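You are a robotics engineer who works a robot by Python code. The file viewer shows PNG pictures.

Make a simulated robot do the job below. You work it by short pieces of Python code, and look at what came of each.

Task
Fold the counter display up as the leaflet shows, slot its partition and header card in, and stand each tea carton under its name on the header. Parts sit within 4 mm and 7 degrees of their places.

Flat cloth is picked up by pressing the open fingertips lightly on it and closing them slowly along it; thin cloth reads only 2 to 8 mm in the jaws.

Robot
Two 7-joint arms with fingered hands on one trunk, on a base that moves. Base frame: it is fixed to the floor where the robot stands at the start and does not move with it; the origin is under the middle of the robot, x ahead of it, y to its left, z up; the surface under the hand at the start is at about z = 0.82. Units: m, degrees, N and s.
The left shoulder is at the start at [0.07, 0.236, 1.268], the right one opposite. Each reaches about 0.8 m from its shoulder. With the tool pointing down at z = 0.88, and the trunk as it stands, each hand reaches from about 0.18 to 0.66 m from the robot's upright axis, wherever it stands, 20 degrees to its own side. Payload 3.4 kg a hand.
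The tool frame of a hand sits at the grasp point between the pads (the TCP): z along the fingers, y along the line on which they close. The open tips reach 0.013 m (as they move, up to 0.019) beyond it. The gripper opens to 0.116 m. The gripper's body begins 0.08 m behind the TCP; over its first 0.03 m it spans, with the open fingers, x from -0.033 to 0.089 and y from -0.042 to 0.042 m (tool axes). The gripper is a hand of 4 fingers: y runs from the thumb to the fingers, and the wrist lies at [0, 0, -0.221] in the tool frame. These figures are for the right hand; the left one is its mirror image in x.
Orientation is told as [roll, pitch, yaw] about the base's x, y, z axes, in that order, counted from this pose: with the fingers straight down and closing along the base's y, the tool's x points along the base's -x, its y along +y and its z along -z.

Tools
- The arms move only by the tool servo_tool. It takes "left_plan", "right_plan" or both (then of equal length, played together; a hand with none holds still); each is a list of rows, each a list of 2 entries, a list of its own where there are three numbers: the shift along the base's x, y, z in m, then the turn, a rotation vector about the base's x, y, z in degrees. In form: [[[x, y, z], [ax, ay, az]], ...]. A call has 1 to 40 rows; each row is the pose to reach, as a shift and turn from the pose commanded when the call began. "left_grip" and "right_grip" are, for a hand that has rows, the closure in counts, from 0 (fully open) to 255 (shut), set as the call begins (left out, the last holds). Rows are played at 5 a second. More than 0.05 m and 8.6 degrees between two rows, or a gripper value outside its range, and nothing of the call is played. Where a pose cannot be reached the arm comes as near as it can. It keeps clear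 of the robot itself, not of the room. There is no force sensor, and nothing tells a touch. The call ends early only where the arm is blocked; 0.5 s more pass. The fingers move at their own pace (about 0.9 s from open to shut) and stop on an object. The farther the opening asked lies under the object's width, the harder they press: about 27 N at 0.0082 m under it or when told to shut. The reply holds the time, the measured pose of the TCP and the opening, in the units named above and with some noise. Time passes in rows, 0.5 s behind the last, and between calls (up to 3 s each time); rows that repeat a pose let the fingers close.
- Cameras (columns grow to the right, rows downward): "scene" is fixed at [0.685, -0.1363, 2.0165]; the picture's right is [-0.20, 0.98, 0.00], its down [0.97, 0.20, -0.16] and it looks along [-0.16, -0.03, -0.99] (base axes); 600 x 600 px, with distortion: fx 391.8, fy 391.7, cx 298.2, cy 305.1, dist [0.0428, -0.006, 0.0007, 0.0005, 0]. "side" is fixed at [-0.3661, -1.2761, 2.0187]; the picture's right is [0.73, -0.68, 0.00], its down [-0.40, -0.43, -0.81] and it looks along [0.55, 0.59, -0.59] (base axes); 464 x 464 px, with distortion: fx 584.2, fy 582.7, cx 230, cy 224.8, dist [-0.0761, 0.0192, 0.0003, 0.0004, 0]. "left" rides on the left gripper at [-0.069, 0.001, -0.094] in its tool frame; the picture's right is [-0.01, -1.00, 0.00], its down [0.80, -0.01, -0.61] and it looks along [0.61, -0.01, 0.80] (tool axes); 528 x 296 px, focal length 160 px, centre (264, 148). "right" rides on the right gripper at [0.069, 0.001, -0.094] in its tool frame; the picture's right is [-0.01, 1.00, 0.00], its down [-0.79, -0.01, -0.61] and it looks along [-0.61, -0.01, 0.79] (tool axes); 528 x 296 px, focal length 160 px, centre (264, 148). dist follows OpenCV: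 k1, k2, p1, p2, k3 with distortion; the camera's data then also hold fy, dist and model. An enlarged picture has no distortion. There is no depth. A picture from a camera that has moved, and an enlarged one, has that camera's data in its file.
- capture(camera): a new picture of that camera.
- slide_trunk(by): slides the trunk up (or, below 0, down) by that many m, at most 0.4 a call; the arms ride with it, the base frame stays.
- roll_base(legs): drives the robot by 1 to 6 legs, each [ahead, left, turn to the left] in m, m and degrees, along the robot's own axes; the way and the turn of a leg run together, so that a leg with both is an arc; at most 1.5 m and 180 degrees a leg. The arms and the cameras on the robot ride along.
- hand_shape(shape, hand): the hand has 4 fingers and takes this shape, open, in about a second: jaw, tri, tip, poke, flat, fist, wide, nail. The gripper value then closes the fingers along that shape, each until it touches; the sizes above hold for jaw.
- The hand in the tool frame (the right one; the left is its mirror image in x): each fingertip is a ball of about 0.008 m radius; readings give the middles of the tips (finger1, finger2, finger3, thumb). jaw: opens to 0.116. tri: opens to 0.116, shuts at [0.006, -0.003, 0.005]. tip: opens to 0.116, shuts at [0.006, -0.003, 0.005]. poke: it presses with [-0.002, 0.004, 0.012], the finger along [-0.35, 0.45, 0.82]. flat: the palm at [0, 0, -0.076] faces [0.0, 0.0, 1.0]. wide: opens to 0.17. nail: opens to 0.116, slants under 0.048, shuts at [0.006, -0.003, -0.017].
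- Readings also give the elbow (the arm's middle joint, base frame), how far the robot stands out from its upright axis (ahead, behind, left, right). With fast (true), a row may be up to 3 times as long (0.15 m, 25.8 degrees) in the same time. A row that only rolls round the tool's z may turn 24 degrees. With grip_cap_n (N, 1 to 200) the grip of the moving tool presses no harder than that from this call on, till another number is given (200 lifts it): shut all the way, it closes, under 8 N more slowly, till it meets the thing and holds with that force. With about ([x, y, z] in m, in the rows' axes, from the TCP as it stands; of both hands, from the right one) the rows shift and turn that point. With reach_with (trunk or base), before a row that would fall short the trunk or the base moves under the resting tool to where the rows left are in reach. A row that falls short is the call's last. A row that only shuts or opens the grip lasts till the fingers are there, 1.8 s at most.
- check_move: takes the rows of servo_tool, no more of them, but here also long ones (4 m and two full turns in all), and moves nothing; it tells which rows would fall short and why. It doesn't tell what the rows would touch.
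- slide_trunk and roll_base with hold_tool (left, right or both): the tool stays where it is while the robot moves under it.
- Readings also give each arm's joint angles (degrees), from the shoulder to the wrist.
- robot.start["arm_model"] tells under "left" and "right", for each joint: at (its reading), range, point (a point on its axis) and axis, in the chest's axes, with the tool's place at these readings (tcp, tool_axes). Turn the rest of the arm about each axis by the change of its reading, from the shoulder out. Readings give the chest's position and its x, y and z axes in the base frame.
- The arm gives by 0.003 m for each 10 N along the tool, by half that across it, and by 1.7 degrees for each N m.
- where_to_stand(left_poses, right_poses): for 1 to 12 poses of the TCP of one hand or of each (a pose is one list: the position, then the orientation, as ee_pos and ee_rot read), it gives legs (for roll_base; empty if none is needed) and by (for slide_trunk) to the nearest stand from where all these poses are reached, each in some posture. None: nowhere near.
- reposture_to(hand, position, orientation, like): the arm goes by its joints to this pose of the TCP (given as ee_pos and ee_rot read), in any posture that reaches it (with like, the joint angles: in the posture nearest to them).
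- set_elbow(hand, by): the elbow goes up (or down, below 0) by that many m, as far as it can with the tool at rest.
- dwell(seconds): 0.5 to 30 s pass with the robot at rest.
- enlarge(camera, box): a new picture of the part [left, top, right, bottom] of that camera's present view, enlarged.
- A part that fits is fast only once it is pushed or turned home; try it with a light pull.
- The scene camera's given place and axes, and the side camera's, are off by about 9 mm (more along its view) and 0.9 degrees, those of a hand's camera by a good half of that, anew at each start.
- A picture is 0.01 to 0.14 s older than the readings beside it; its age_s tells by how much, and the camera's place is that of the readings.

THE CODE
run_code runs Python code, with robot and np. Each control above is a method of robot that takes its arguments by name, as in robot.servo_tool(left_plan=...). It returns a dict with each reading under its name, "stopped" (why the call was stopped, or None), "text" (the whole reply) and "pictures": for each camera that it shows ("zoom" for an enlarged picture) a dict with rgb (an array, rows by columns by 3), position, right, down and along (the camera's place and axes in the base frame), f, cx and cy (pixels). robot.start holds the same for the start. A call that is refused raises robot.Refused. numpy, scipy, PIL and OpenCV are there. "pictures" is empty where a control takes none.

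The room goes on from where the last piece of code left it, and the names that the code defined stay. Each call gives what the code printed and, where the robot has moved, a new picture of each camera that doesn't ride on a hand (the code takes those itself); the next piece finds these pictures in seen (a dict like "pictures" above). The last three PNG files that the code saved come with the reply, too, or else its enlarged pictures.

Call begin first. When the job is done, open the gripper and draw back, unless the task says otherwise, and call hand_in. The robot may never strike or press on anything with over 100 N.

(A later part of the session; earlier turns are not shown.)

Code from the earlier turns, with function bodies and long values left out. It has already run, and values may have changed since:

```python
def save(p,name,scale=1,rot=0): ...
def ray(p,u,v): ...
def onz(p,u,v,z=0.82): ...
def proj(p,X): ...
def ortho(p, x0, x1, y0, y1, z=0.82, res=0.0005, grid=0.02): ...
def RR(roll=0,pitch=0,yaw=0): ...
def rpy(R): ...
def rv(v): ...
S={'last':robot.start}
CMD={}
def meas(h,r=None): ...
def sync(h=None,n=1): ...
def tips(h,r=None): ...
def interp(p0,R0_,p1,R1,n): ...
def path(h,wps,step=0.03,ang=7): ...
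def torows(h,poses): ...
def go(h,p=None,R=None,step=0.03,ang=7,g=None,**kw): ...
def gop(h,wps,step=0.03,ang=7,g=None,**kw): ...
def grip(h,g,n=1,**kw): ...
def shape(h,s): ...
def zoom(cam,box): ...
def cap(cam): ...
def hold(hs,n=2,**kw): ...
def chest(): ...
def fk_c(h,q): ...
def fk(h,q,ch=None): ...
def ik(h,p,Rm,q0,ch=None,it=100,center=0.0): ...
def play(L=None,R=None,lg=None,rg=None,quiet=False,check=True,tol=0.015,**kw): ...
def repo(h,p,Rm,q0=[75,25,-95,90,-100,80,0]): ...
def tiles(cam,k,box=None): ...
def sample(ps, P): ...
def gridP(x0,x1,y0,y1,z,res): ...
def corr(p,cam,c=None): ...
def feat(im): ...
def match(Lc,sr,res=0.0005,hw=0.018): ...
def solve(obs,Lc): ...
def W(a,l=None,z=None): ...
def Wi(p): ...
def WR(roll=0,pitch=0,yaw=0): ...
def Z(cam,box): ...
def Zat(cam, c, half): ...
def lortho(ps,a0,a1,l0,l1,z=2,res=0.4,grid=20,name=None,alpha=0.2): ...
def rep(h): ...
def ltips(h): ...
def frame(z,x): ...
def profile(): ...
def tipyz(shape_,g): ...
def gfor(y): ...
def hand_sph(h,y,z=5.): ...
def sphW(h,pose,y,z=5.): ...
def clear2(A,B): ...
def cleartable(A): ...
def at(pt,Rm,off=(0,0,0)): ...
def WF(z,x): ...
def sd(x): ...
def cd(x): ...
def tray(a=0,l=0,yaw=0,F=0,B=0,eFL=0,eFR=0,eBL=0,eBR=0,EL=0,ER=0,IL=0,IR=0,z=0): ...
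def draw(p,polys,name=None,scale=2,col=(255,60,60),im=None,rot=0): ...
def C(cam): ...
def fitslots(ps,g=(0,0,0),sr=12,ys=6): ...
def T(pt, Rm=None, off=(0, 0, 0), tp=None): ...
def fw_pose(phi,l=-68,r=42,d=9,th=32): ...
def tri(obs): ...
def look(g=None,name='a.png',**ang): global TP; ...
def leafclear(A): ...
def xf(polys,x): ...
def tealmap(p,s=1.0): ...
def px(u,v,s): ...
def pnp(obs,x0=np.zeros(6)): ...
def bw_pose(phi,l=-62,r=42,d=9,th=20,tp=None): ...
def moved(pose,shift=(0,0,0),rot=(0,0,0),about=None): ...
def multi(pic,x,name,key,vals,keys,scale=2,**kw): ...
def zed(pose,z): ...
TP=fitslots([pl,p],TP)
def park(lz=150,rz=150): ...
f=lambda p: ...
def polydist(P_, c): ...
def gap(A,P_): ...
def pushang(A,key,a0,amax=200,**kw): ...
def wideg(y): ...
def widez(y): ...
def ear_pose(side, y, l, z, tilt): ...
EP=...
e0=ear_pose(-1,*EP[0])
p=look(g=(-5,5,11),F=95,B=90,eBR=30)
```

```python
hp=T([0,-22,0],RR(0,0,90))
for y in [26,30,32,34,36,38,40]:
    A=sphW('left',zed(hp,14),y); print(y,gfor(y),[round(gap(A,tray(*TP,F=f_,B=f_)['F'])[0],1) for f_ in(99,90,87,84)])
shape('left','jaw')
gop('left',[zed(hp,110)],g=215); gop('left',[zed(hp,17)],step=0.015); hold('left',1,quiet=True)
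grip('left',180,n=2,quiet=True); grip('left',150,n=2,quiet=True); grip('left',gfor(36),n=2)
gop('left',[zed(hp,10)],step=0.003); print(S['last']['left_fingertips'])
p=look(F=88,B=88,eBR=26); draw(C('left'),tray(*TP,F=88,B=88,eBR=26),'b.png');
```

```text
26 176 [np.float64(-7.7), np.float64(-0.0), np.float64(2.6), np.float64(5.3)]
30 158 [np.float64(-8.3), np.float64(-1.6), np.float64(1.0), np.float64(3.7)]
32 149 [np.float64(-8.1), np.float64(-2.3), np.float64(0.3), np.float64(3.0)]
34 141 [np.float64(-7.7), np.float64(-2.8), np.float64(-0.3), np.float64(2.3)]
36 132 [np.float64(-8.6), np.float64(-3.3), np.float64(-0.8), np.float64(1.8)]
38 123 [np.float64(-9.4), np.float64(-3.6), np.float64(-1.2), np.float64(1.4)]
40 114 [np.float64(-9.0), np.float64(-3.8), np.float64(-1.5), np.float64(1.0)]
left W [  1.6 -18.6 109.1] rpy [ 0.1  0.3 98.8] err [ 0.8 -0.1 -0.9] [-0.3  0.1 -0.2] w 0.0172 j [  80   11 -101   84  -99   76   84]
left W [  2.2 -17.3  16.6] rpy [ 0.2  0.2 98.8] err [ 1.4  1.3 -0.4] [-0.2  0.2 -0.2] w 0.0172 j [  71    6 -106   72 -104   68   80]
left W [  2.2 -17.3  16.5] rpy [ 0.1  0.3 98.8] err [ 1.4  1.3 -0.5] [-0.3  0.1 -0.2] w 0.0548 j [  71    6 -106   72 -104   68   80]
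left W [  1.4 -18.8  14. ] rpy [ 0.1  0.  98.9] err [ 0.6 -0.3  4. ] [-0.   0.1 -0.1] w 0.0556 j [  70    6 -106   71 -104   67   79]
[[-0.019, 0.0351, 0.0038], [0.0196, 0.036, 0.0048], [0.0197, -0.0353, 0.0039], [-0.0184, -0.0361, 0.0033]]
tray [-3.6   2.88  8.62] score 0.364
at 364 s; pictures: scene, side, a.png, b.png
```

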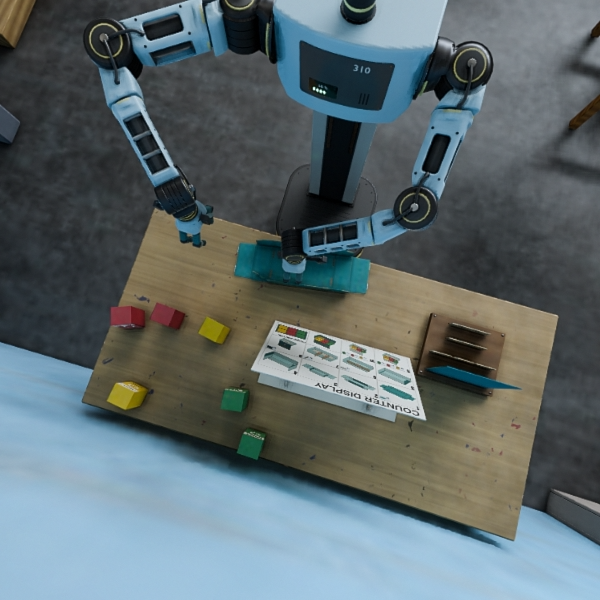

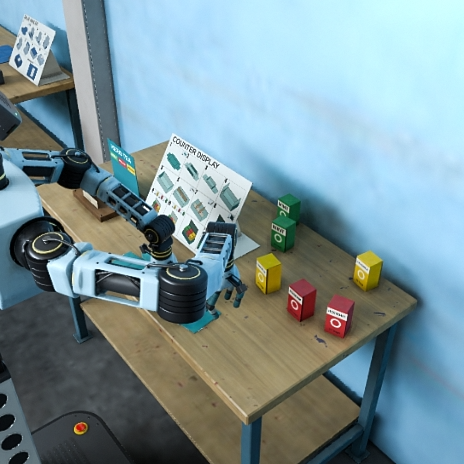

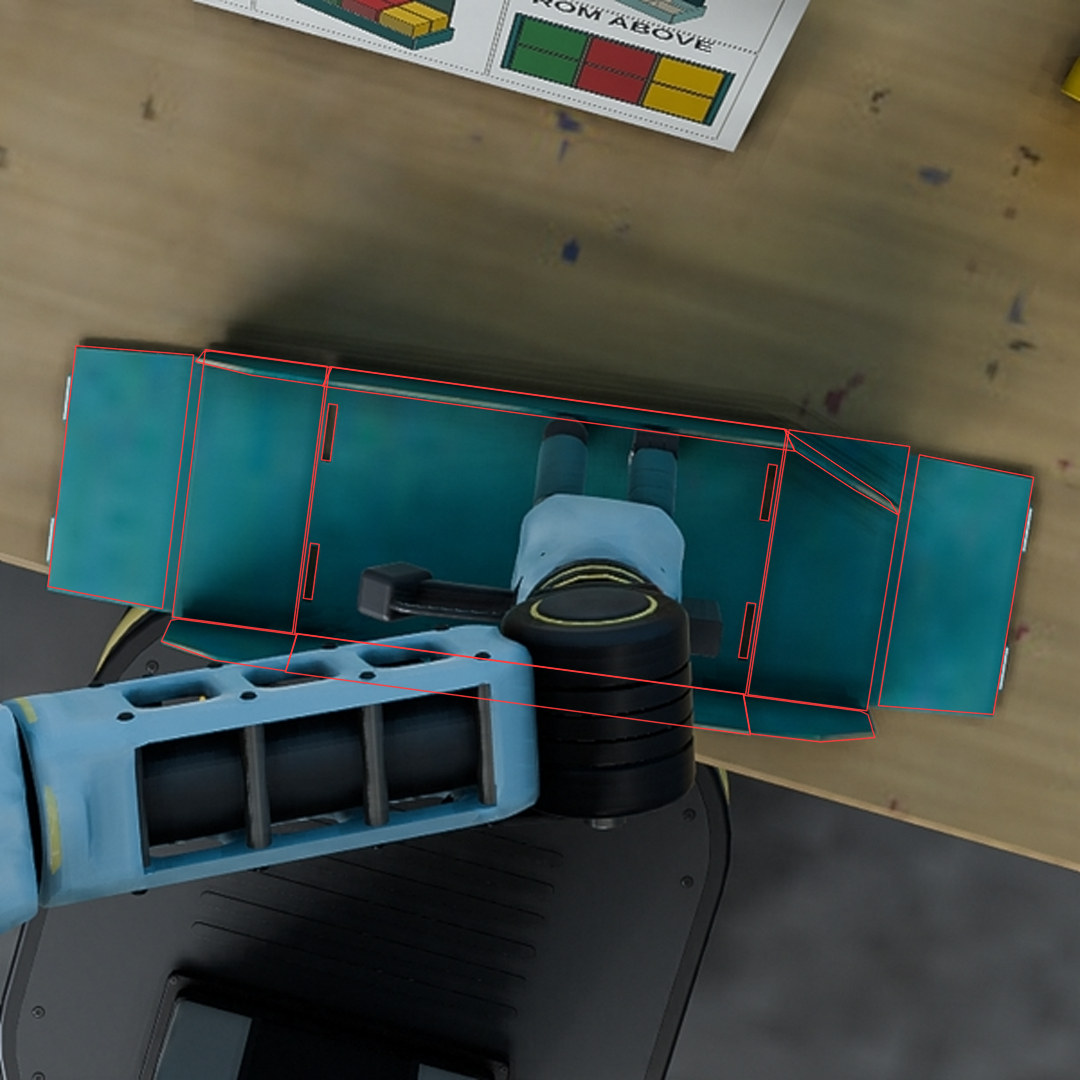

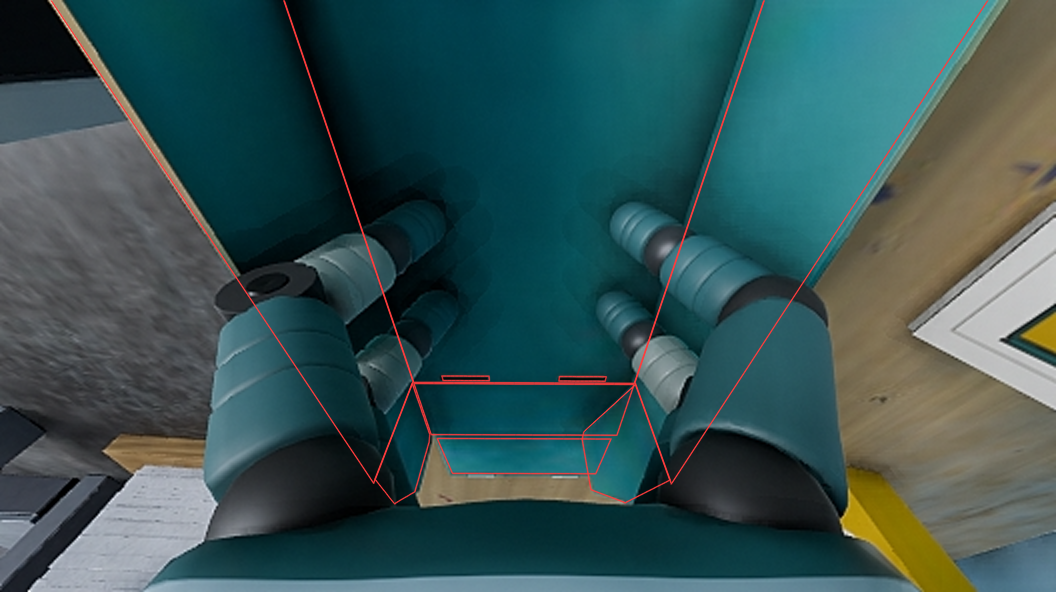

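```python
EP=[(80,136,18,3),(70,138,18,3),(62,139,18,3),(54,139,18,5),(45,137,19,8),(37,132,20,10),(30,125,23,14),(25,116,27,20),(22,106,32,26),(22,96,35,28),(22,88,35,28),(23,83,35,28),(23,79,35,28)]
Ls=sphW('left',meas('left'),36); a=0
for y,l,z,t in EP:
    ps_=ear_pose(-1,y,l,z,t); A=sphW('right',ps_,y,widez(y)); a,q=pushang(A,'eFR',a,F=88,B=88)
    print(y,l,a,'table',cleartable(A).round(0),'hands',clear2(A,Ls).round(0),'ear-holder',gap(Ls,tray(*TP,F=88,B=88,eFR=a)['eFR'])[0].round(0))
e0=ear_pose(-1,*EP[0])
gop('right',[moved(e0,(0,0,85))],g=wideg(80)); gop('right',[e0],step=0.015); hold('right',1)
for e in EP[1:7]:
    gop('right',[ear_pose(-1,*e)],step=0.006,ang=3,g=wideg(e[0]),quiet=True)
hold('right',1); print(ltips('right'))
draw(C('right'),tray(*TP,F=88,B=88,eFR=60,eBR=60),'a.png')
draw(Zat('scene',[0,-110,20],130),tray(*TP,F=88,B=88,eFR=60,eBR=60),'b.png',scale=1.6,rot=2);
```

```text
80 136 4.0 table 8.0 hands 16.0 ear-holder 46.0
70 138 12.0 table 8.0 hands 19.0 ear-holder 46.0
62 139 16.5 table 8.0 hands 21.0 ear-holder 46.0
54 139 21.5 table 7.0 hands 26.0 ear-holder 46.0
45 137 33.5 table 6.0 hands 33.0 ear-holder 46.0
37 132 47.0 table 5.0 hands 33.0 ear-holder 46.0
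30 125 61.0 table 6.0 hands 37.0 ear-holder 46.0
25 116 76.0 table 6.0 hands 45.0 ear-holder 46.0
22 106 91.5 table 7.0 hands 51.0 ear-holder 45.0
22 96 106.5 table 9.0 hands 41.0 ear-holder 38.0
22 88 117.5 table 9.0 hands 34.0 ear-holder 29.0
23 83 124.5 table 9.0 hands 29.0 ear-holder 23.0
23 79 129.5 table 9.0 hands 25.0 ear-holder 19.0
right W [  20.7 -149.2  100.5] rpy [-0.1 -3.1 98.8] err [1.1 0.9 2.8] [ 0.1 -0.1  0.2] w 0.1444 j [  84   40 -108   98  -96   67   51]
right W [  20.8 -149.2   12.6] rpy [-0.1 -3.1 98.8] err [ 1.2  0.9 -0.1] [ 0.1 -0.1  0.2] w 0.1445 j [  74   34 -110   86 -101   58   48]
right W [  20.6 -149.3   12.1] rpy [-0.1 -3.1 98.8] err [ 1.   0.8 -0.6] [ 0.1 -0.1  0.2] w 0.1445 j [  74   34 -110   86 -101   58   48]
right W [  19.3 -140.6   23.3] rpy [ -0.2 -14.2  98.5] err [ 1.2 -0.5  0. ] [ 0.2 -0.2 -0.2] w 0.0445 j [  71   40 -106   87  -92   53   38]
[[  -7.9 -162.3   13.8]
 [ -14.6 -125.8   24.5]
 [  46.9 -116.2   23.1]
 [  50.7 -152.6   14.2]]
at 378 s; pictures: scene, side, a.png, b.png
```

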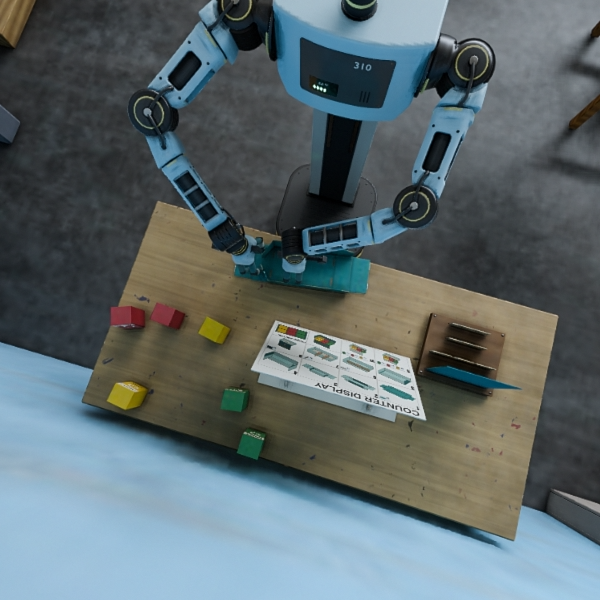

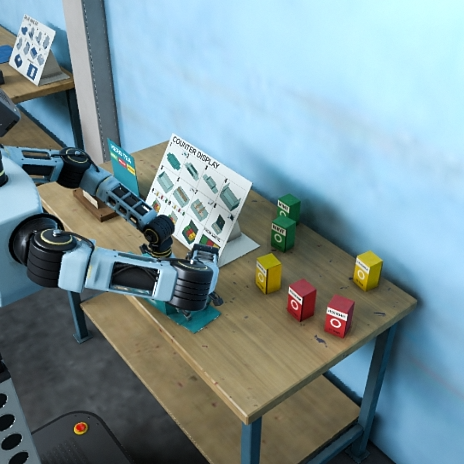

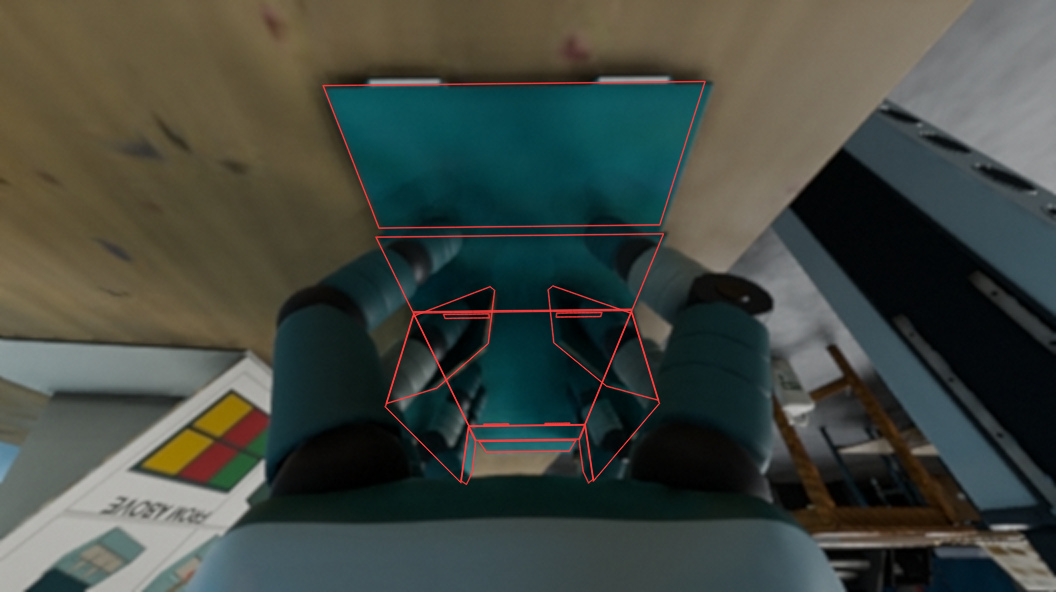

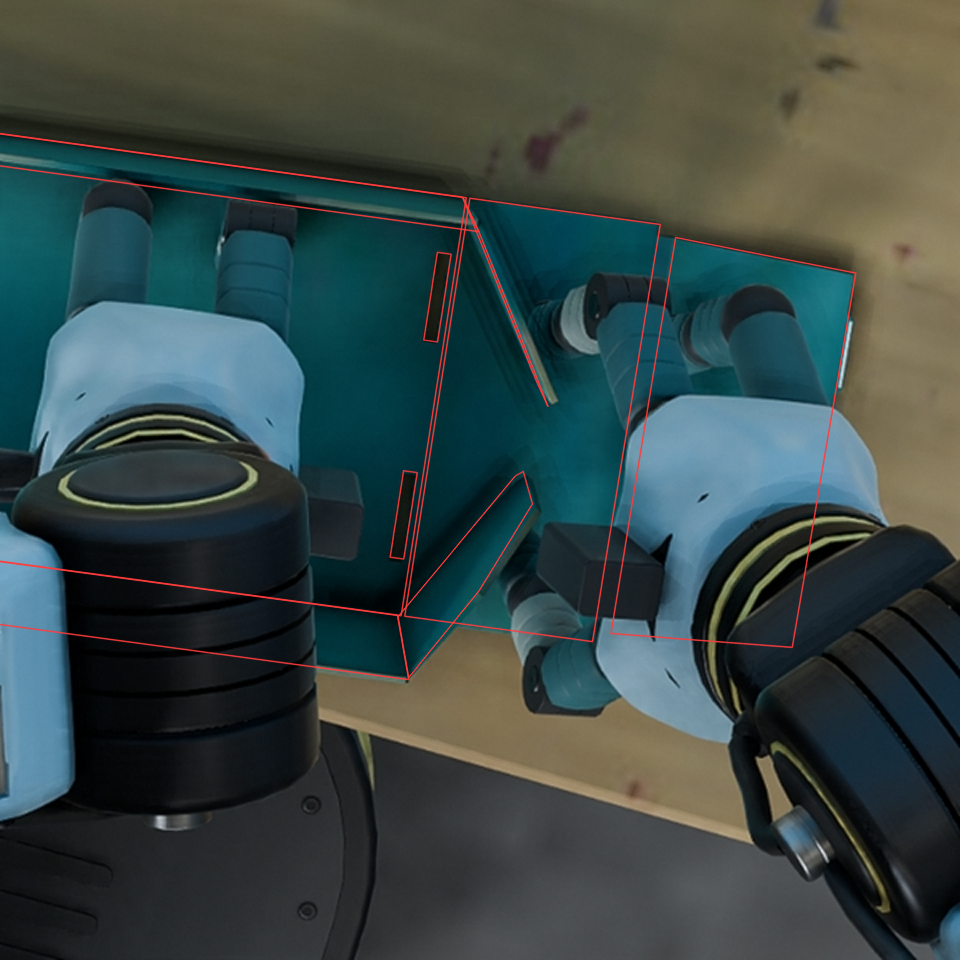

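```python
for e in EP[7:13]:
    gop('right',[ear_pose(-1,*e)],step=0.005,ang=3,g=wideg(e[0]),quiet=True)
hold('right',1); rep('left')
draw(Zat('scene',[0,-110,20],130),tray(*TP,F=88,B=88,eFR=130,eBR=130),'a.png',scale=1.5,rot=2);
gop('right',[ear_pose(-1,23,105,35,28),ear_pose(-1,23,135,38,28)],step=0.006); hold('right',1)
draw(Zat('scene',[0,-110,20],130),tray(*TP,F=88,B=88,eFR=90,eBR=90),'b.png',scale=1.5,rot=2);
```

```text
right W [  9.9 -94.8  30.3] rpy [  0.2 -28.1  98.4] err [-1.2 -0.7 -0.2] [ 0.1  0.2 -0.1] w 0.0315 j [ 65  40 -99  85 -81  48  27]
left W [  2.1 -19.2  14.5] rpy [ 0.  0. 99.] err [ 1.3 -0.7  4.5] [0. 0. 0.] w 0.0564 j [  70    5 -106   70 -104   67   79]
right W [  19.2 -148.2   32.4] rpy [  0.2 -28.1  98.4] err [-0.3  1.3 -1.1] [ 0.1  0.2 -0.1] w 0.0318 j [ 65  46 -98  83 -75  50  18]
right W [  19.1 -148.4   32.5] rpy [  0.2 -28.1  98.4] err [-0.4  1.1 -1. ] [ 0.1  0.2 -0.1] w 0.0318 j [ 65  46 -98  83 -75  50  18]
at 390 s; pictures: scene, side, a.png, b.png
```

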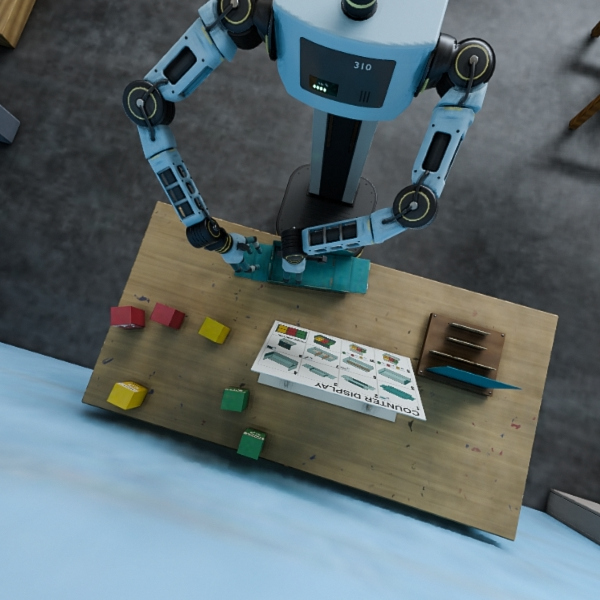

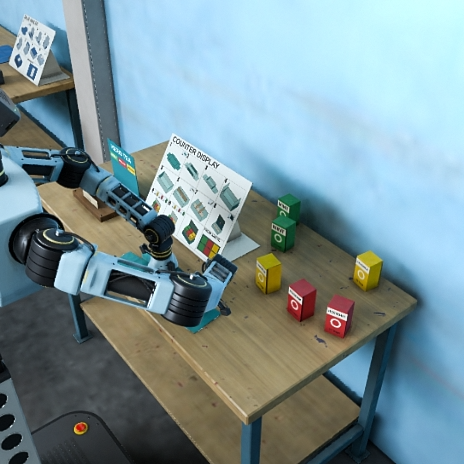

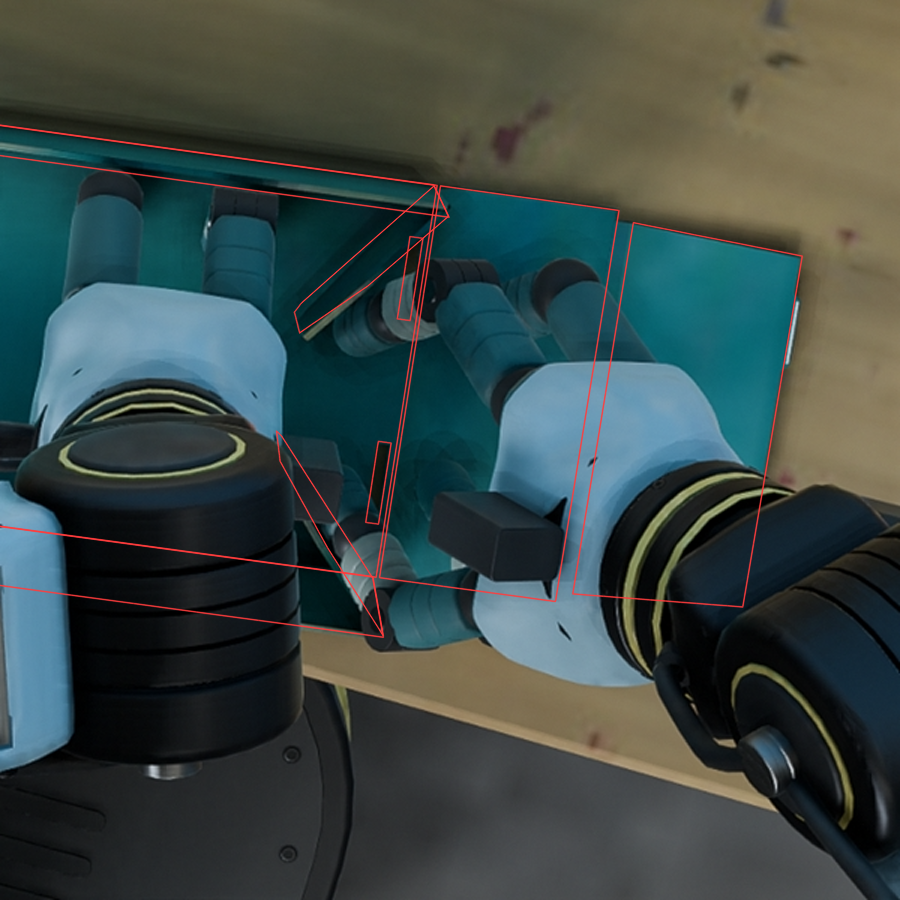

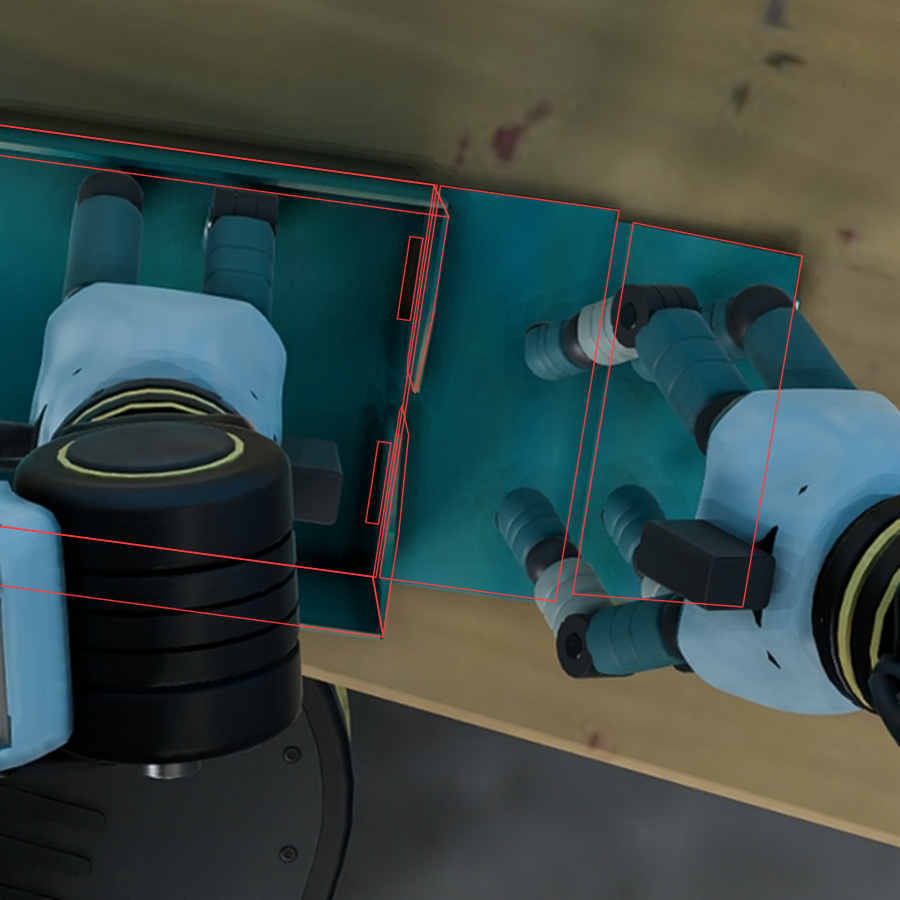

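```python
gop('left',[zed(CMD['left'],17)],step=0.004); grip('left',190,n=2,quiet=True)
gop('left',[zed(CMD['left'],110)],step=0.015)
gop('right',[moved(CMD['right'],(0,-20,90))])
park(); shape('right','jaw'); shape('left','wide')
p=look(F=93,B=88,eBR=90,eFR=90)
hp=T([0,22,0],RR(0,0,90))
gop('right',[zed(hp,110)],g=205); gop('right',[zed(hp,17)],step=0.015); hold('right',1,quiet=True)
grip('right',170,n=2,quiet=True); grip('right',gfor(34),n=2)
gop('right',[zed(hp,10)],step=0.003)
p=look(name='b.png',F=88,B=88,eBR=90,eFR=90)
```

```text
left W [  1.2 -19.5  16.6] rpy [ 0.1  0.  99.1] err [ 0.4 -0.9 -0.4] [-0.   0.1  0.1] w 0.0558 j [  70    5 -106   71 -104   67   80]
left W [  1.  -17.  110.3] rpy [ 0.   0.1 99. ] err [0.1 1.5 0.3] [-0.1 -0.   0. ] w 0.03 j [  79   11 -101   83 -100   76   84]
right W [  20.8 -169.1  122.3] rpy [  0.3 -28.1  98.4] err [ 1.3  0.4 -1.2] [ 0.1  0.3 -0.1] w 0.0319 j [ 74  55 -95  95 -74  59  23]
tray [-3.87  3.07  8.39] score 0.345
right W [ -5.1  26.9 108.1] rpy [ 0.   0.1 98.4] err [ 2.   2.1 -1.9] [-0.1 -0.   0. ] w 0.0222 j [  78   10 -100   83 -101   77   68]
right W [-6.8 26.1 16.6] rpy [ 0.1  0.  98.4] err [ 0.3  1.2 -0.4] [-0.   0.1  0. ] w 0.0222 j [  70    5 -106   71 -105   67   65]
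right W [-6.7 26.  16.6] rpy [ 0.   0.  98.4] err [ 0.4  1.1 -0.4] [-0.  0.  0.] w 0.0504 j [  70    5 -106   71 -105   67   65]
right W [-5.2 26.4 14.7] rpy [-0.1  0.  98.4] err [1.9 1.6 4.7] [ 0.  -0.1  0. ] w 0.0519 j [  69    4 -106   70 -105   67   64]
tray [-3.89  3.18  8.38] score 0.332
at 411 s; pictures: scene, side, a.png, b.png
```

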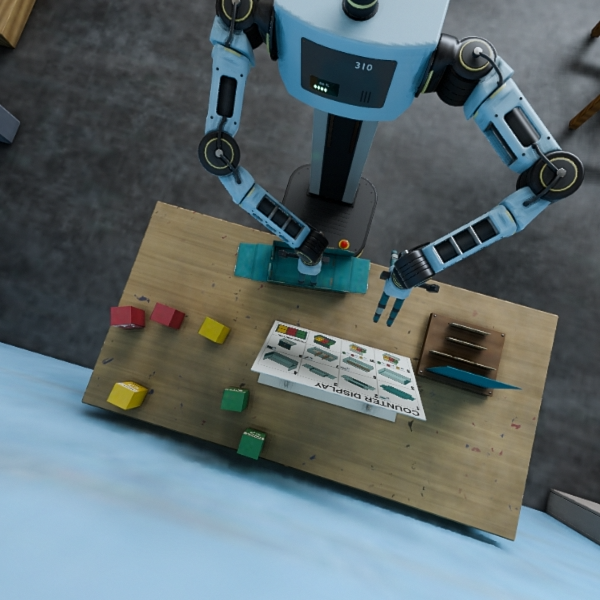

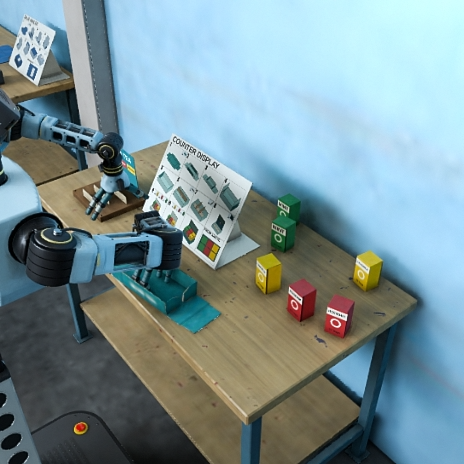

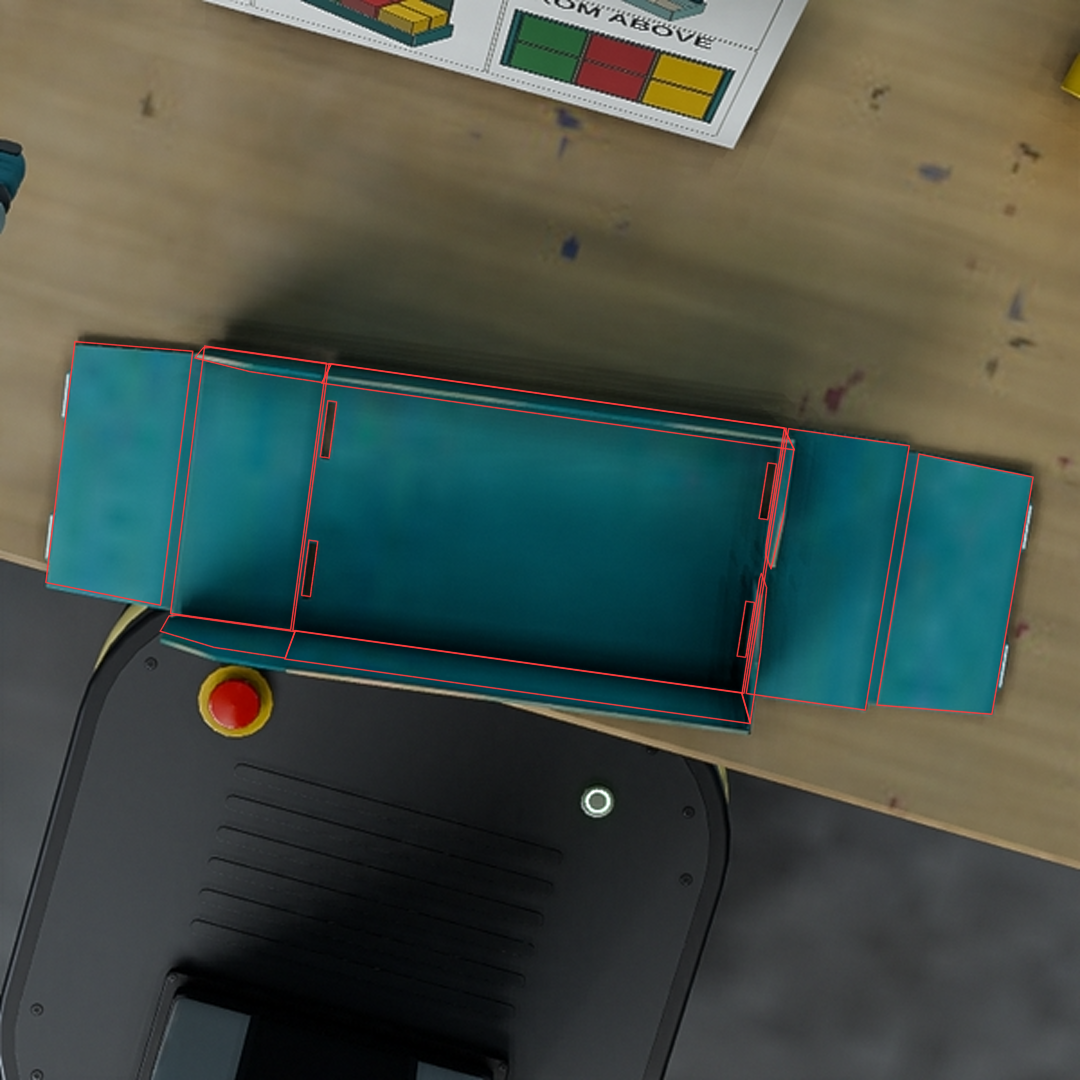

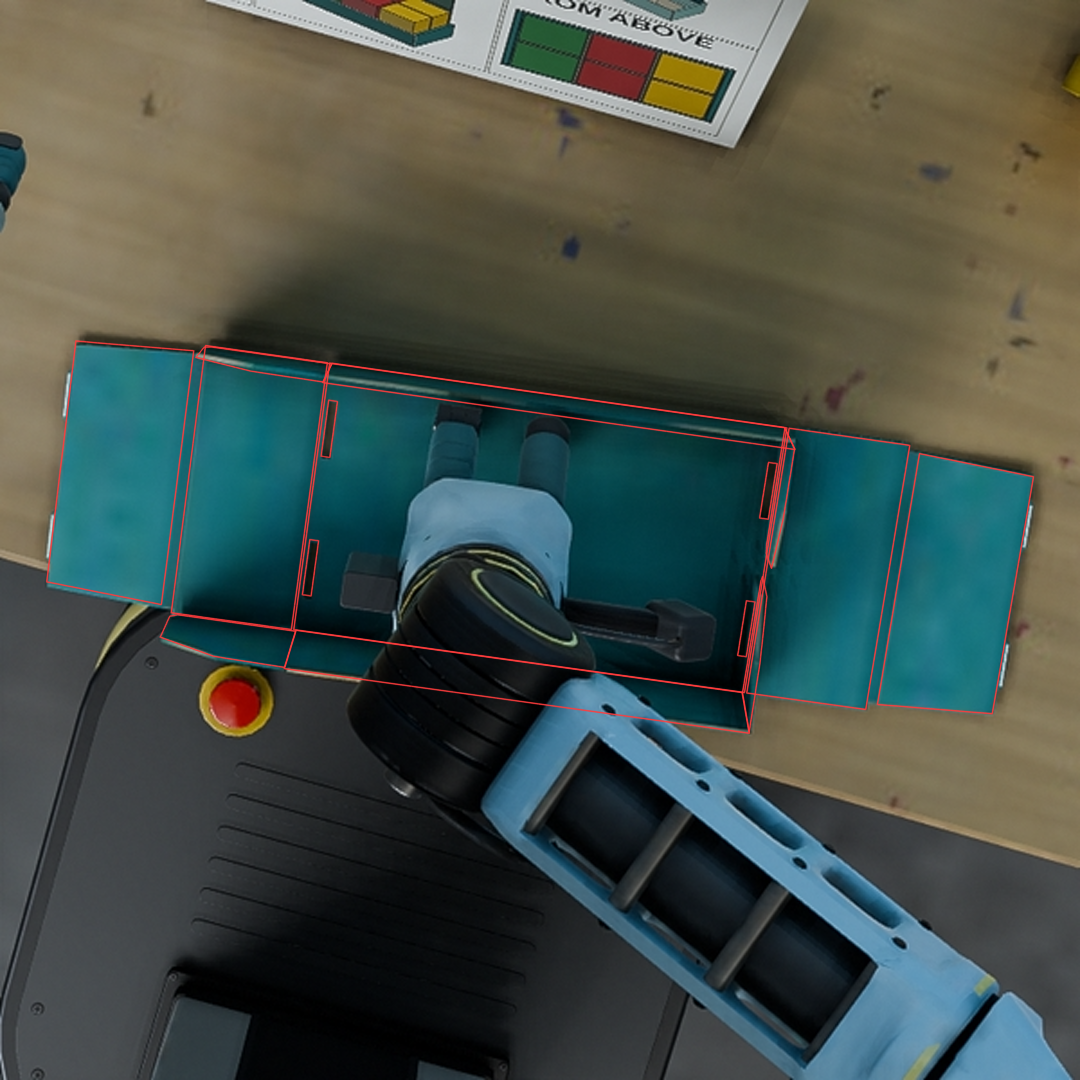

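```python
Rs=sphW('right',meas('right'),34)
print([round(clear2(sphW('left',ear_pose(1,*e),e[0],widez(e[0])),Rs)) for e in EP])
e0=ear_pose(1,*EP[0])
gop('left',[moved(e0,(0,0,95))],g=wideg(80)); gop('left',[e0],step=0.015); hold('left',1,quiet=True)
for e in EP[1:7]:
    gop('left',[ear_pose(1,*e)],step=0.006,ang=3,g=wideg(e[0]),quiet=True)
hold('left',1); rep('right')
draw(C('left'),tray(*TP,F=88,B=86,eFL=60,eBL=60),'a.png');
```

```text
[16, 18, 20, 25, 31, 32, 36, 44, 49, 40, 33, 28, 24]
left W [-26.2 156.4 107.5] rpy [-0.1  3.2 98.4] err [ 0.2  0.1 -0.2] [-0.2 -0.1  0. ] w 0.1455 j [  79   48 -103  110 -104   70   74]
left W [-25.5 156.2  13.1] rpy [-0.1  3.2 98.4] err [ 1.  -0.1  0.4] [-0.2 -0.1  0. ] w 0.1456 j [  70   41 -108   98 -110   60   72]
left W [-25.4 146.9  24.1] rpy [-0.2 14.  98.4] err [-0.4  0.6  0.8] [ 0.  -0.2  0.1] w 0.0445 j [  68   47 -105  101 -106   51   66]
right W [-5.  26.9 14.8] rpy [ 0.2  0.  98.5] err [2.1 2.1 4.8] [-0.   0.2  0.1] w 0.0519 j [  69    4 -106   70 -105   67   64]
at 424 s; pictures: scene, side, a.png
```

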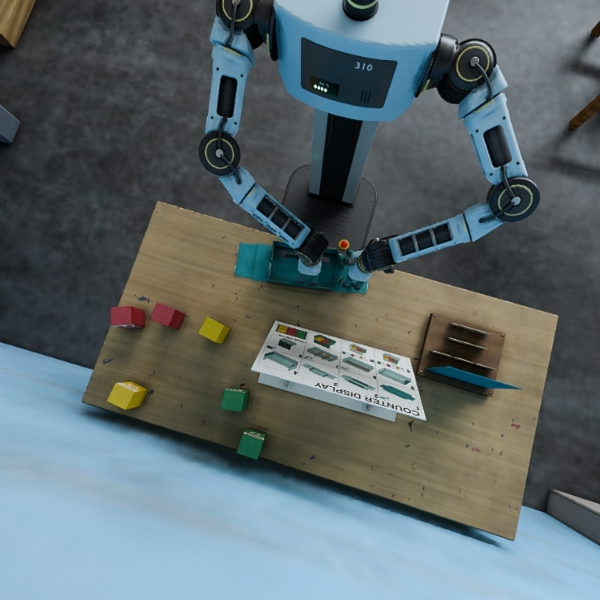

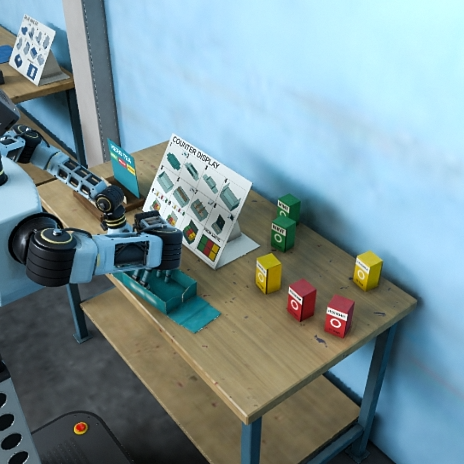

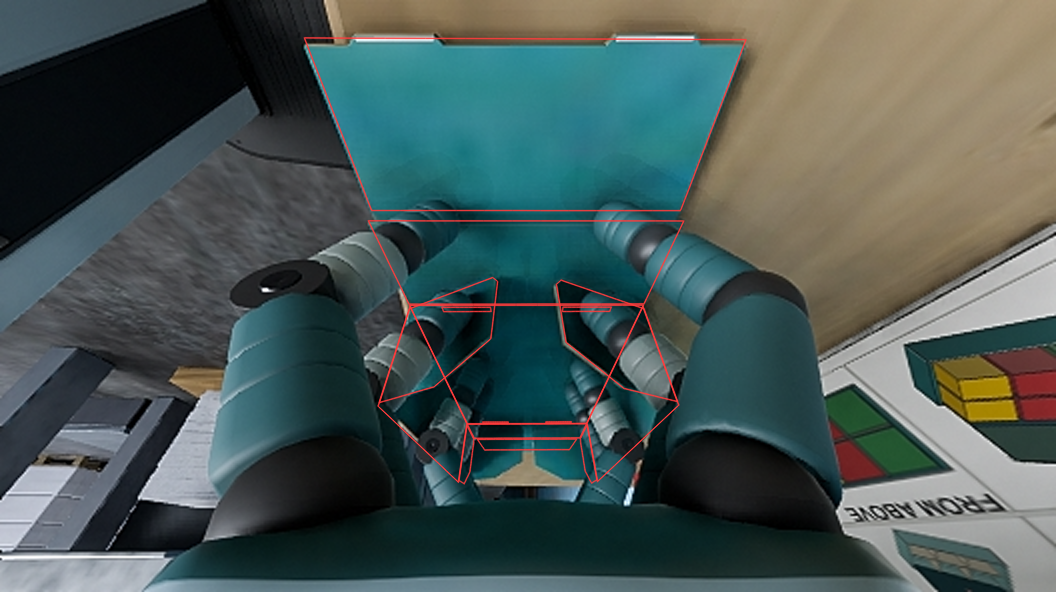

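```python
pz=Z('left',[140,0,260,68]); save(pz,'c.png',2)
for e in EP[7:13]+[(23,78,35,28)]:
    gop('left',[ear_pose(1,*e)],step=0.005,ang=3,g=wideg(e[0]),quiet=True)
hold('left',1); rep('right')
gop('left',[ear_pose(1,23,105,35,28),ear_pose(1,23,135,38,28)],step=0.006); 
gop('left',[moved(CMD['left'],(0,30,90))])
gop('right',[zed(CMD['right'],17)],step=0.004); grip('right',190,n=2,quiet=True)
gop('right',[zed(CMD['right'],110)],step=0.015)
park()
ANG=dict(F=88,B=86,eBR=90,eFR=90,eBL=90,eFL=90)
p=look(**ANG)
```

```text
left W [-17.5  99.2  29.5] rpy [-0.2 28.1 98.2] err [ 0.6 -0.1 -1. ] [-0.1 -0.2 -0.1] w 0.0319 j [  64   47 -102   99  -98   38   57]
right W [-5.8 26.8 15.4] rpy [-0.1  0.2 98.2] err [1.2 1.9 5.4] [-0.2 -0.1 -0.2] w 0.0519 j [  69    4 -106   70 -105   67   64]
left W [-27.3 155.2  33.5] rpy [-0.2 28.1 98.2] err [-0.9 -0.5  0. ] [-0.1 -0.2 -0.1] w 0.0324 j [  63   56 -101  102  -92   38   46]
left W [-26.9 183.9 123.3] rpy [-0.2 28.1 98.2] err [-0.5 -1.8 -0.2] [-0.1 -0.2 -0.1] w 0.0324 j [ 71  68 -95 113 -86  50  46]
right W [-7.  25.1 17.7] rpy [ 0.   0.  98.3] err [0.1 0.3 0.7] [ 0.   0.  -0.1] w 0.0512 j [  70    5 -106   72 -105   67   65]
right W [ -7.9  26.6 110.9] rpy [ 0.   0.  98.3] err [-0.8  1.7  0.9] [ 0.   0.  -0.1] w 0.0293 j [  79   10 -101   85 -100   76   69]
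tray [-3.41  2.99  8.15] score 0.251
at 446 s; pictures: scene, side, c.png, a.png
```

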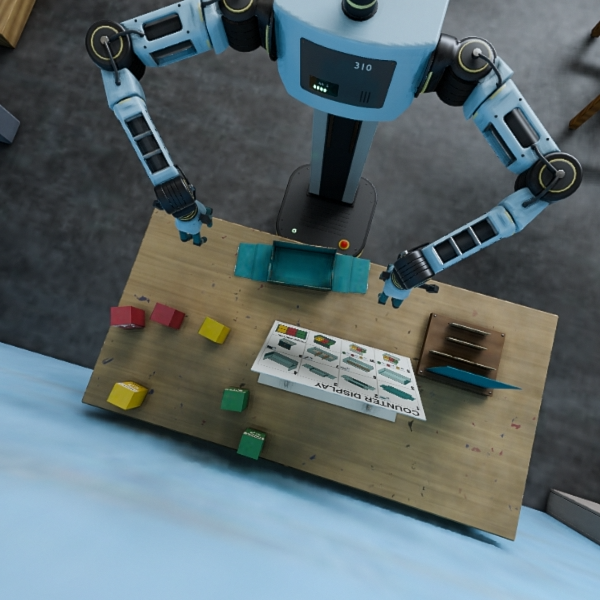

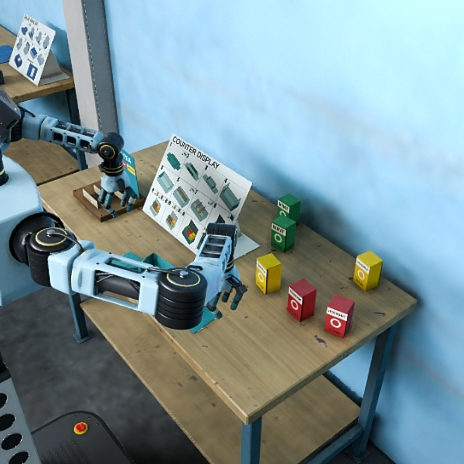

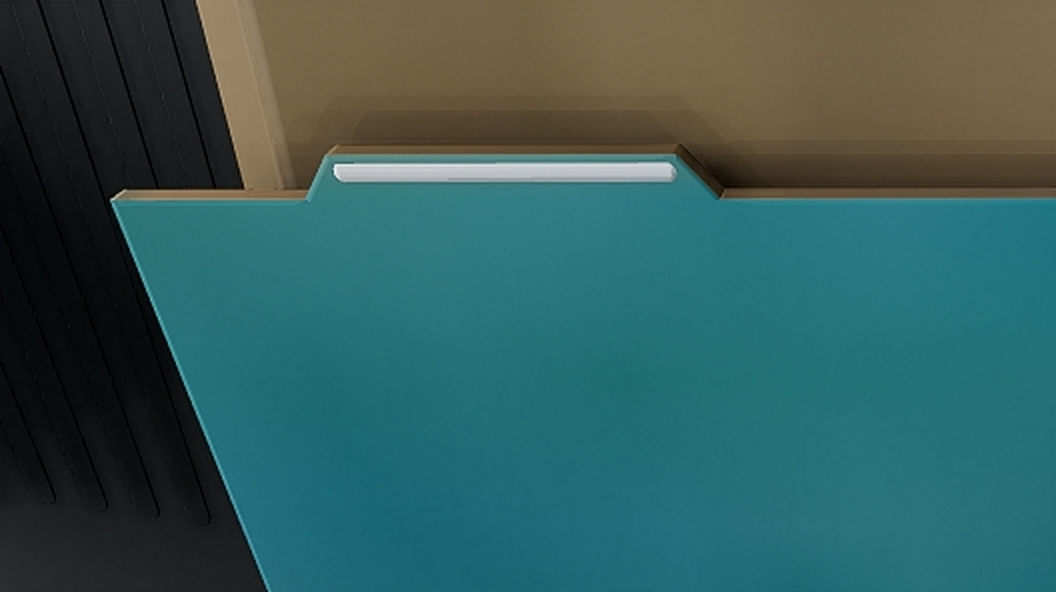

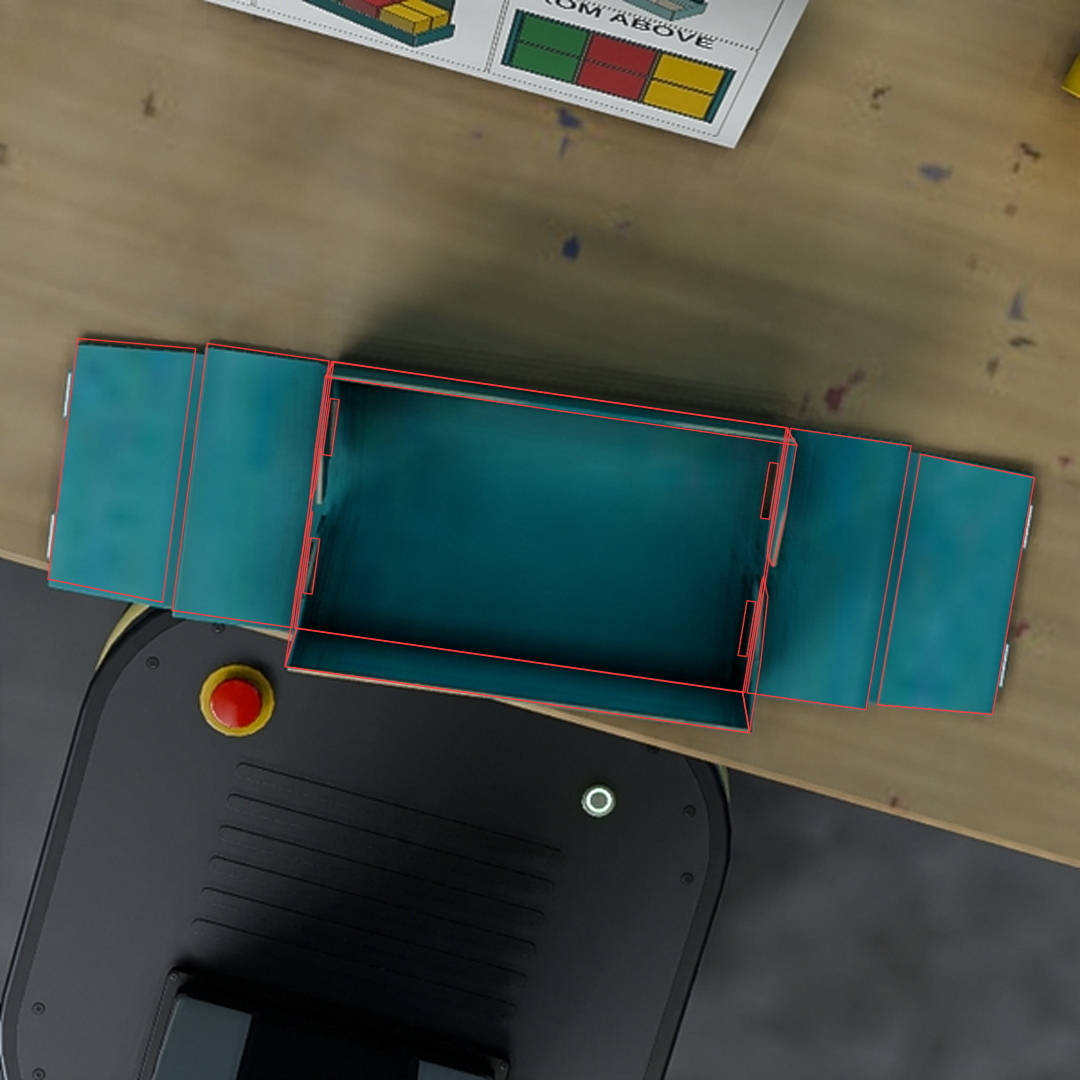

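```python
TP=np.array([-3.9,3.1,8.4])
shape('right','wide'); shape('left','nail'); grip('left',170,quiet=True)
gp=T([0,-15,42],RR(0,0,90),(0,0,3))
gop('right',[zed(gp,120)],g=wideg(80)); gop('right',[gp],step=0.015); hold('right',1)
grip('right',wideg(73),n=2,grip_cap_n=4); grip('right',wideg(64),n=5); print(ltips('right'))
draw(C('right'),tray(*TP,F=90,B=90,eBR=90,eFR=90,eBL=90,eFL=90),'a.png')
gop('right',[moved(gp,(0,0,15))],step=0.004); hold('right',2)
draw(C('right'),tray(*TP,z=15,F=90,B=90,eBR=90,eFR=90,eBL=90,eFL=90),'b.png')
draw(Zat('side',[0,0,20],200),tray(*TP,z=15,F=90,B=90,eBR=90,eFR=90,eBL=90,eFL=90),'c.png');
```

```text
right W [ -2.5 -12.2 120.4] rpy [ 0.1  0.1 98.4] err [-0.8 -0.5  0.4] [-0.1  0.1 -0. ] w 0.1442 j [  81   17 -101   91  -99   77   67]
right W [ -0.8 -12.3  45.6] rpy [ 0.3  0.1 98.5] err [ 0.9 -0.6  0.6] [-0.1  0.3  0.1] w 0.1442 j [  74   14 -105   82 -104   70   65]
right W [ -0.9 -12.4  45.5] rpy [ 0.2  0.1 98.5] err [ 0.8 -0.7  0.5] [-0.1  0.2  0.1] w 0.1442 j [  74   14 -105   82 -104   70   65]
right W [ -0.7 -12.6  45.7] rpy [ 0.3  0.1 98.5] err [ 1.  -0.9  0.7] [-0.1  0.3  0.1] w 0.1264 j [  74   14 -105   82 -104   70   65]
right W [ -2.2 -12.5  45.5] rpy [ 0.2  0.1 98.5] err [-0.5 -0.7  0.5] [-0.1  0.2  0.1] w 0.1185 j [  74   14 -105   82 -104   70   65]
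[[-67.7 -41.5  42.7]
 [-73.1  -4.2  43. ]
 [ 60.4  16.1  39.8]
 [ 65.4 -20.5  40.7]]
right W [ -1.2 -11.7  60.6] rpy [ 0.2  0.1 98.5] err [0.5 0.1 0.6] [-0.1  0.2  0.1] w 0.1185 j [  75   14 -105   84 -103   70   66]
right W [ -1.1 -11.8  60.6] rpy [ 0.2  0.1 98.5] err [ 0.7 -0.   0.6] [-0.1  0.2  0.1] w 0.1185 j [  75   14 -105   84 -103   70   66]
at 459 s; pictures: scene, side, a.png, b.png, c.png
```

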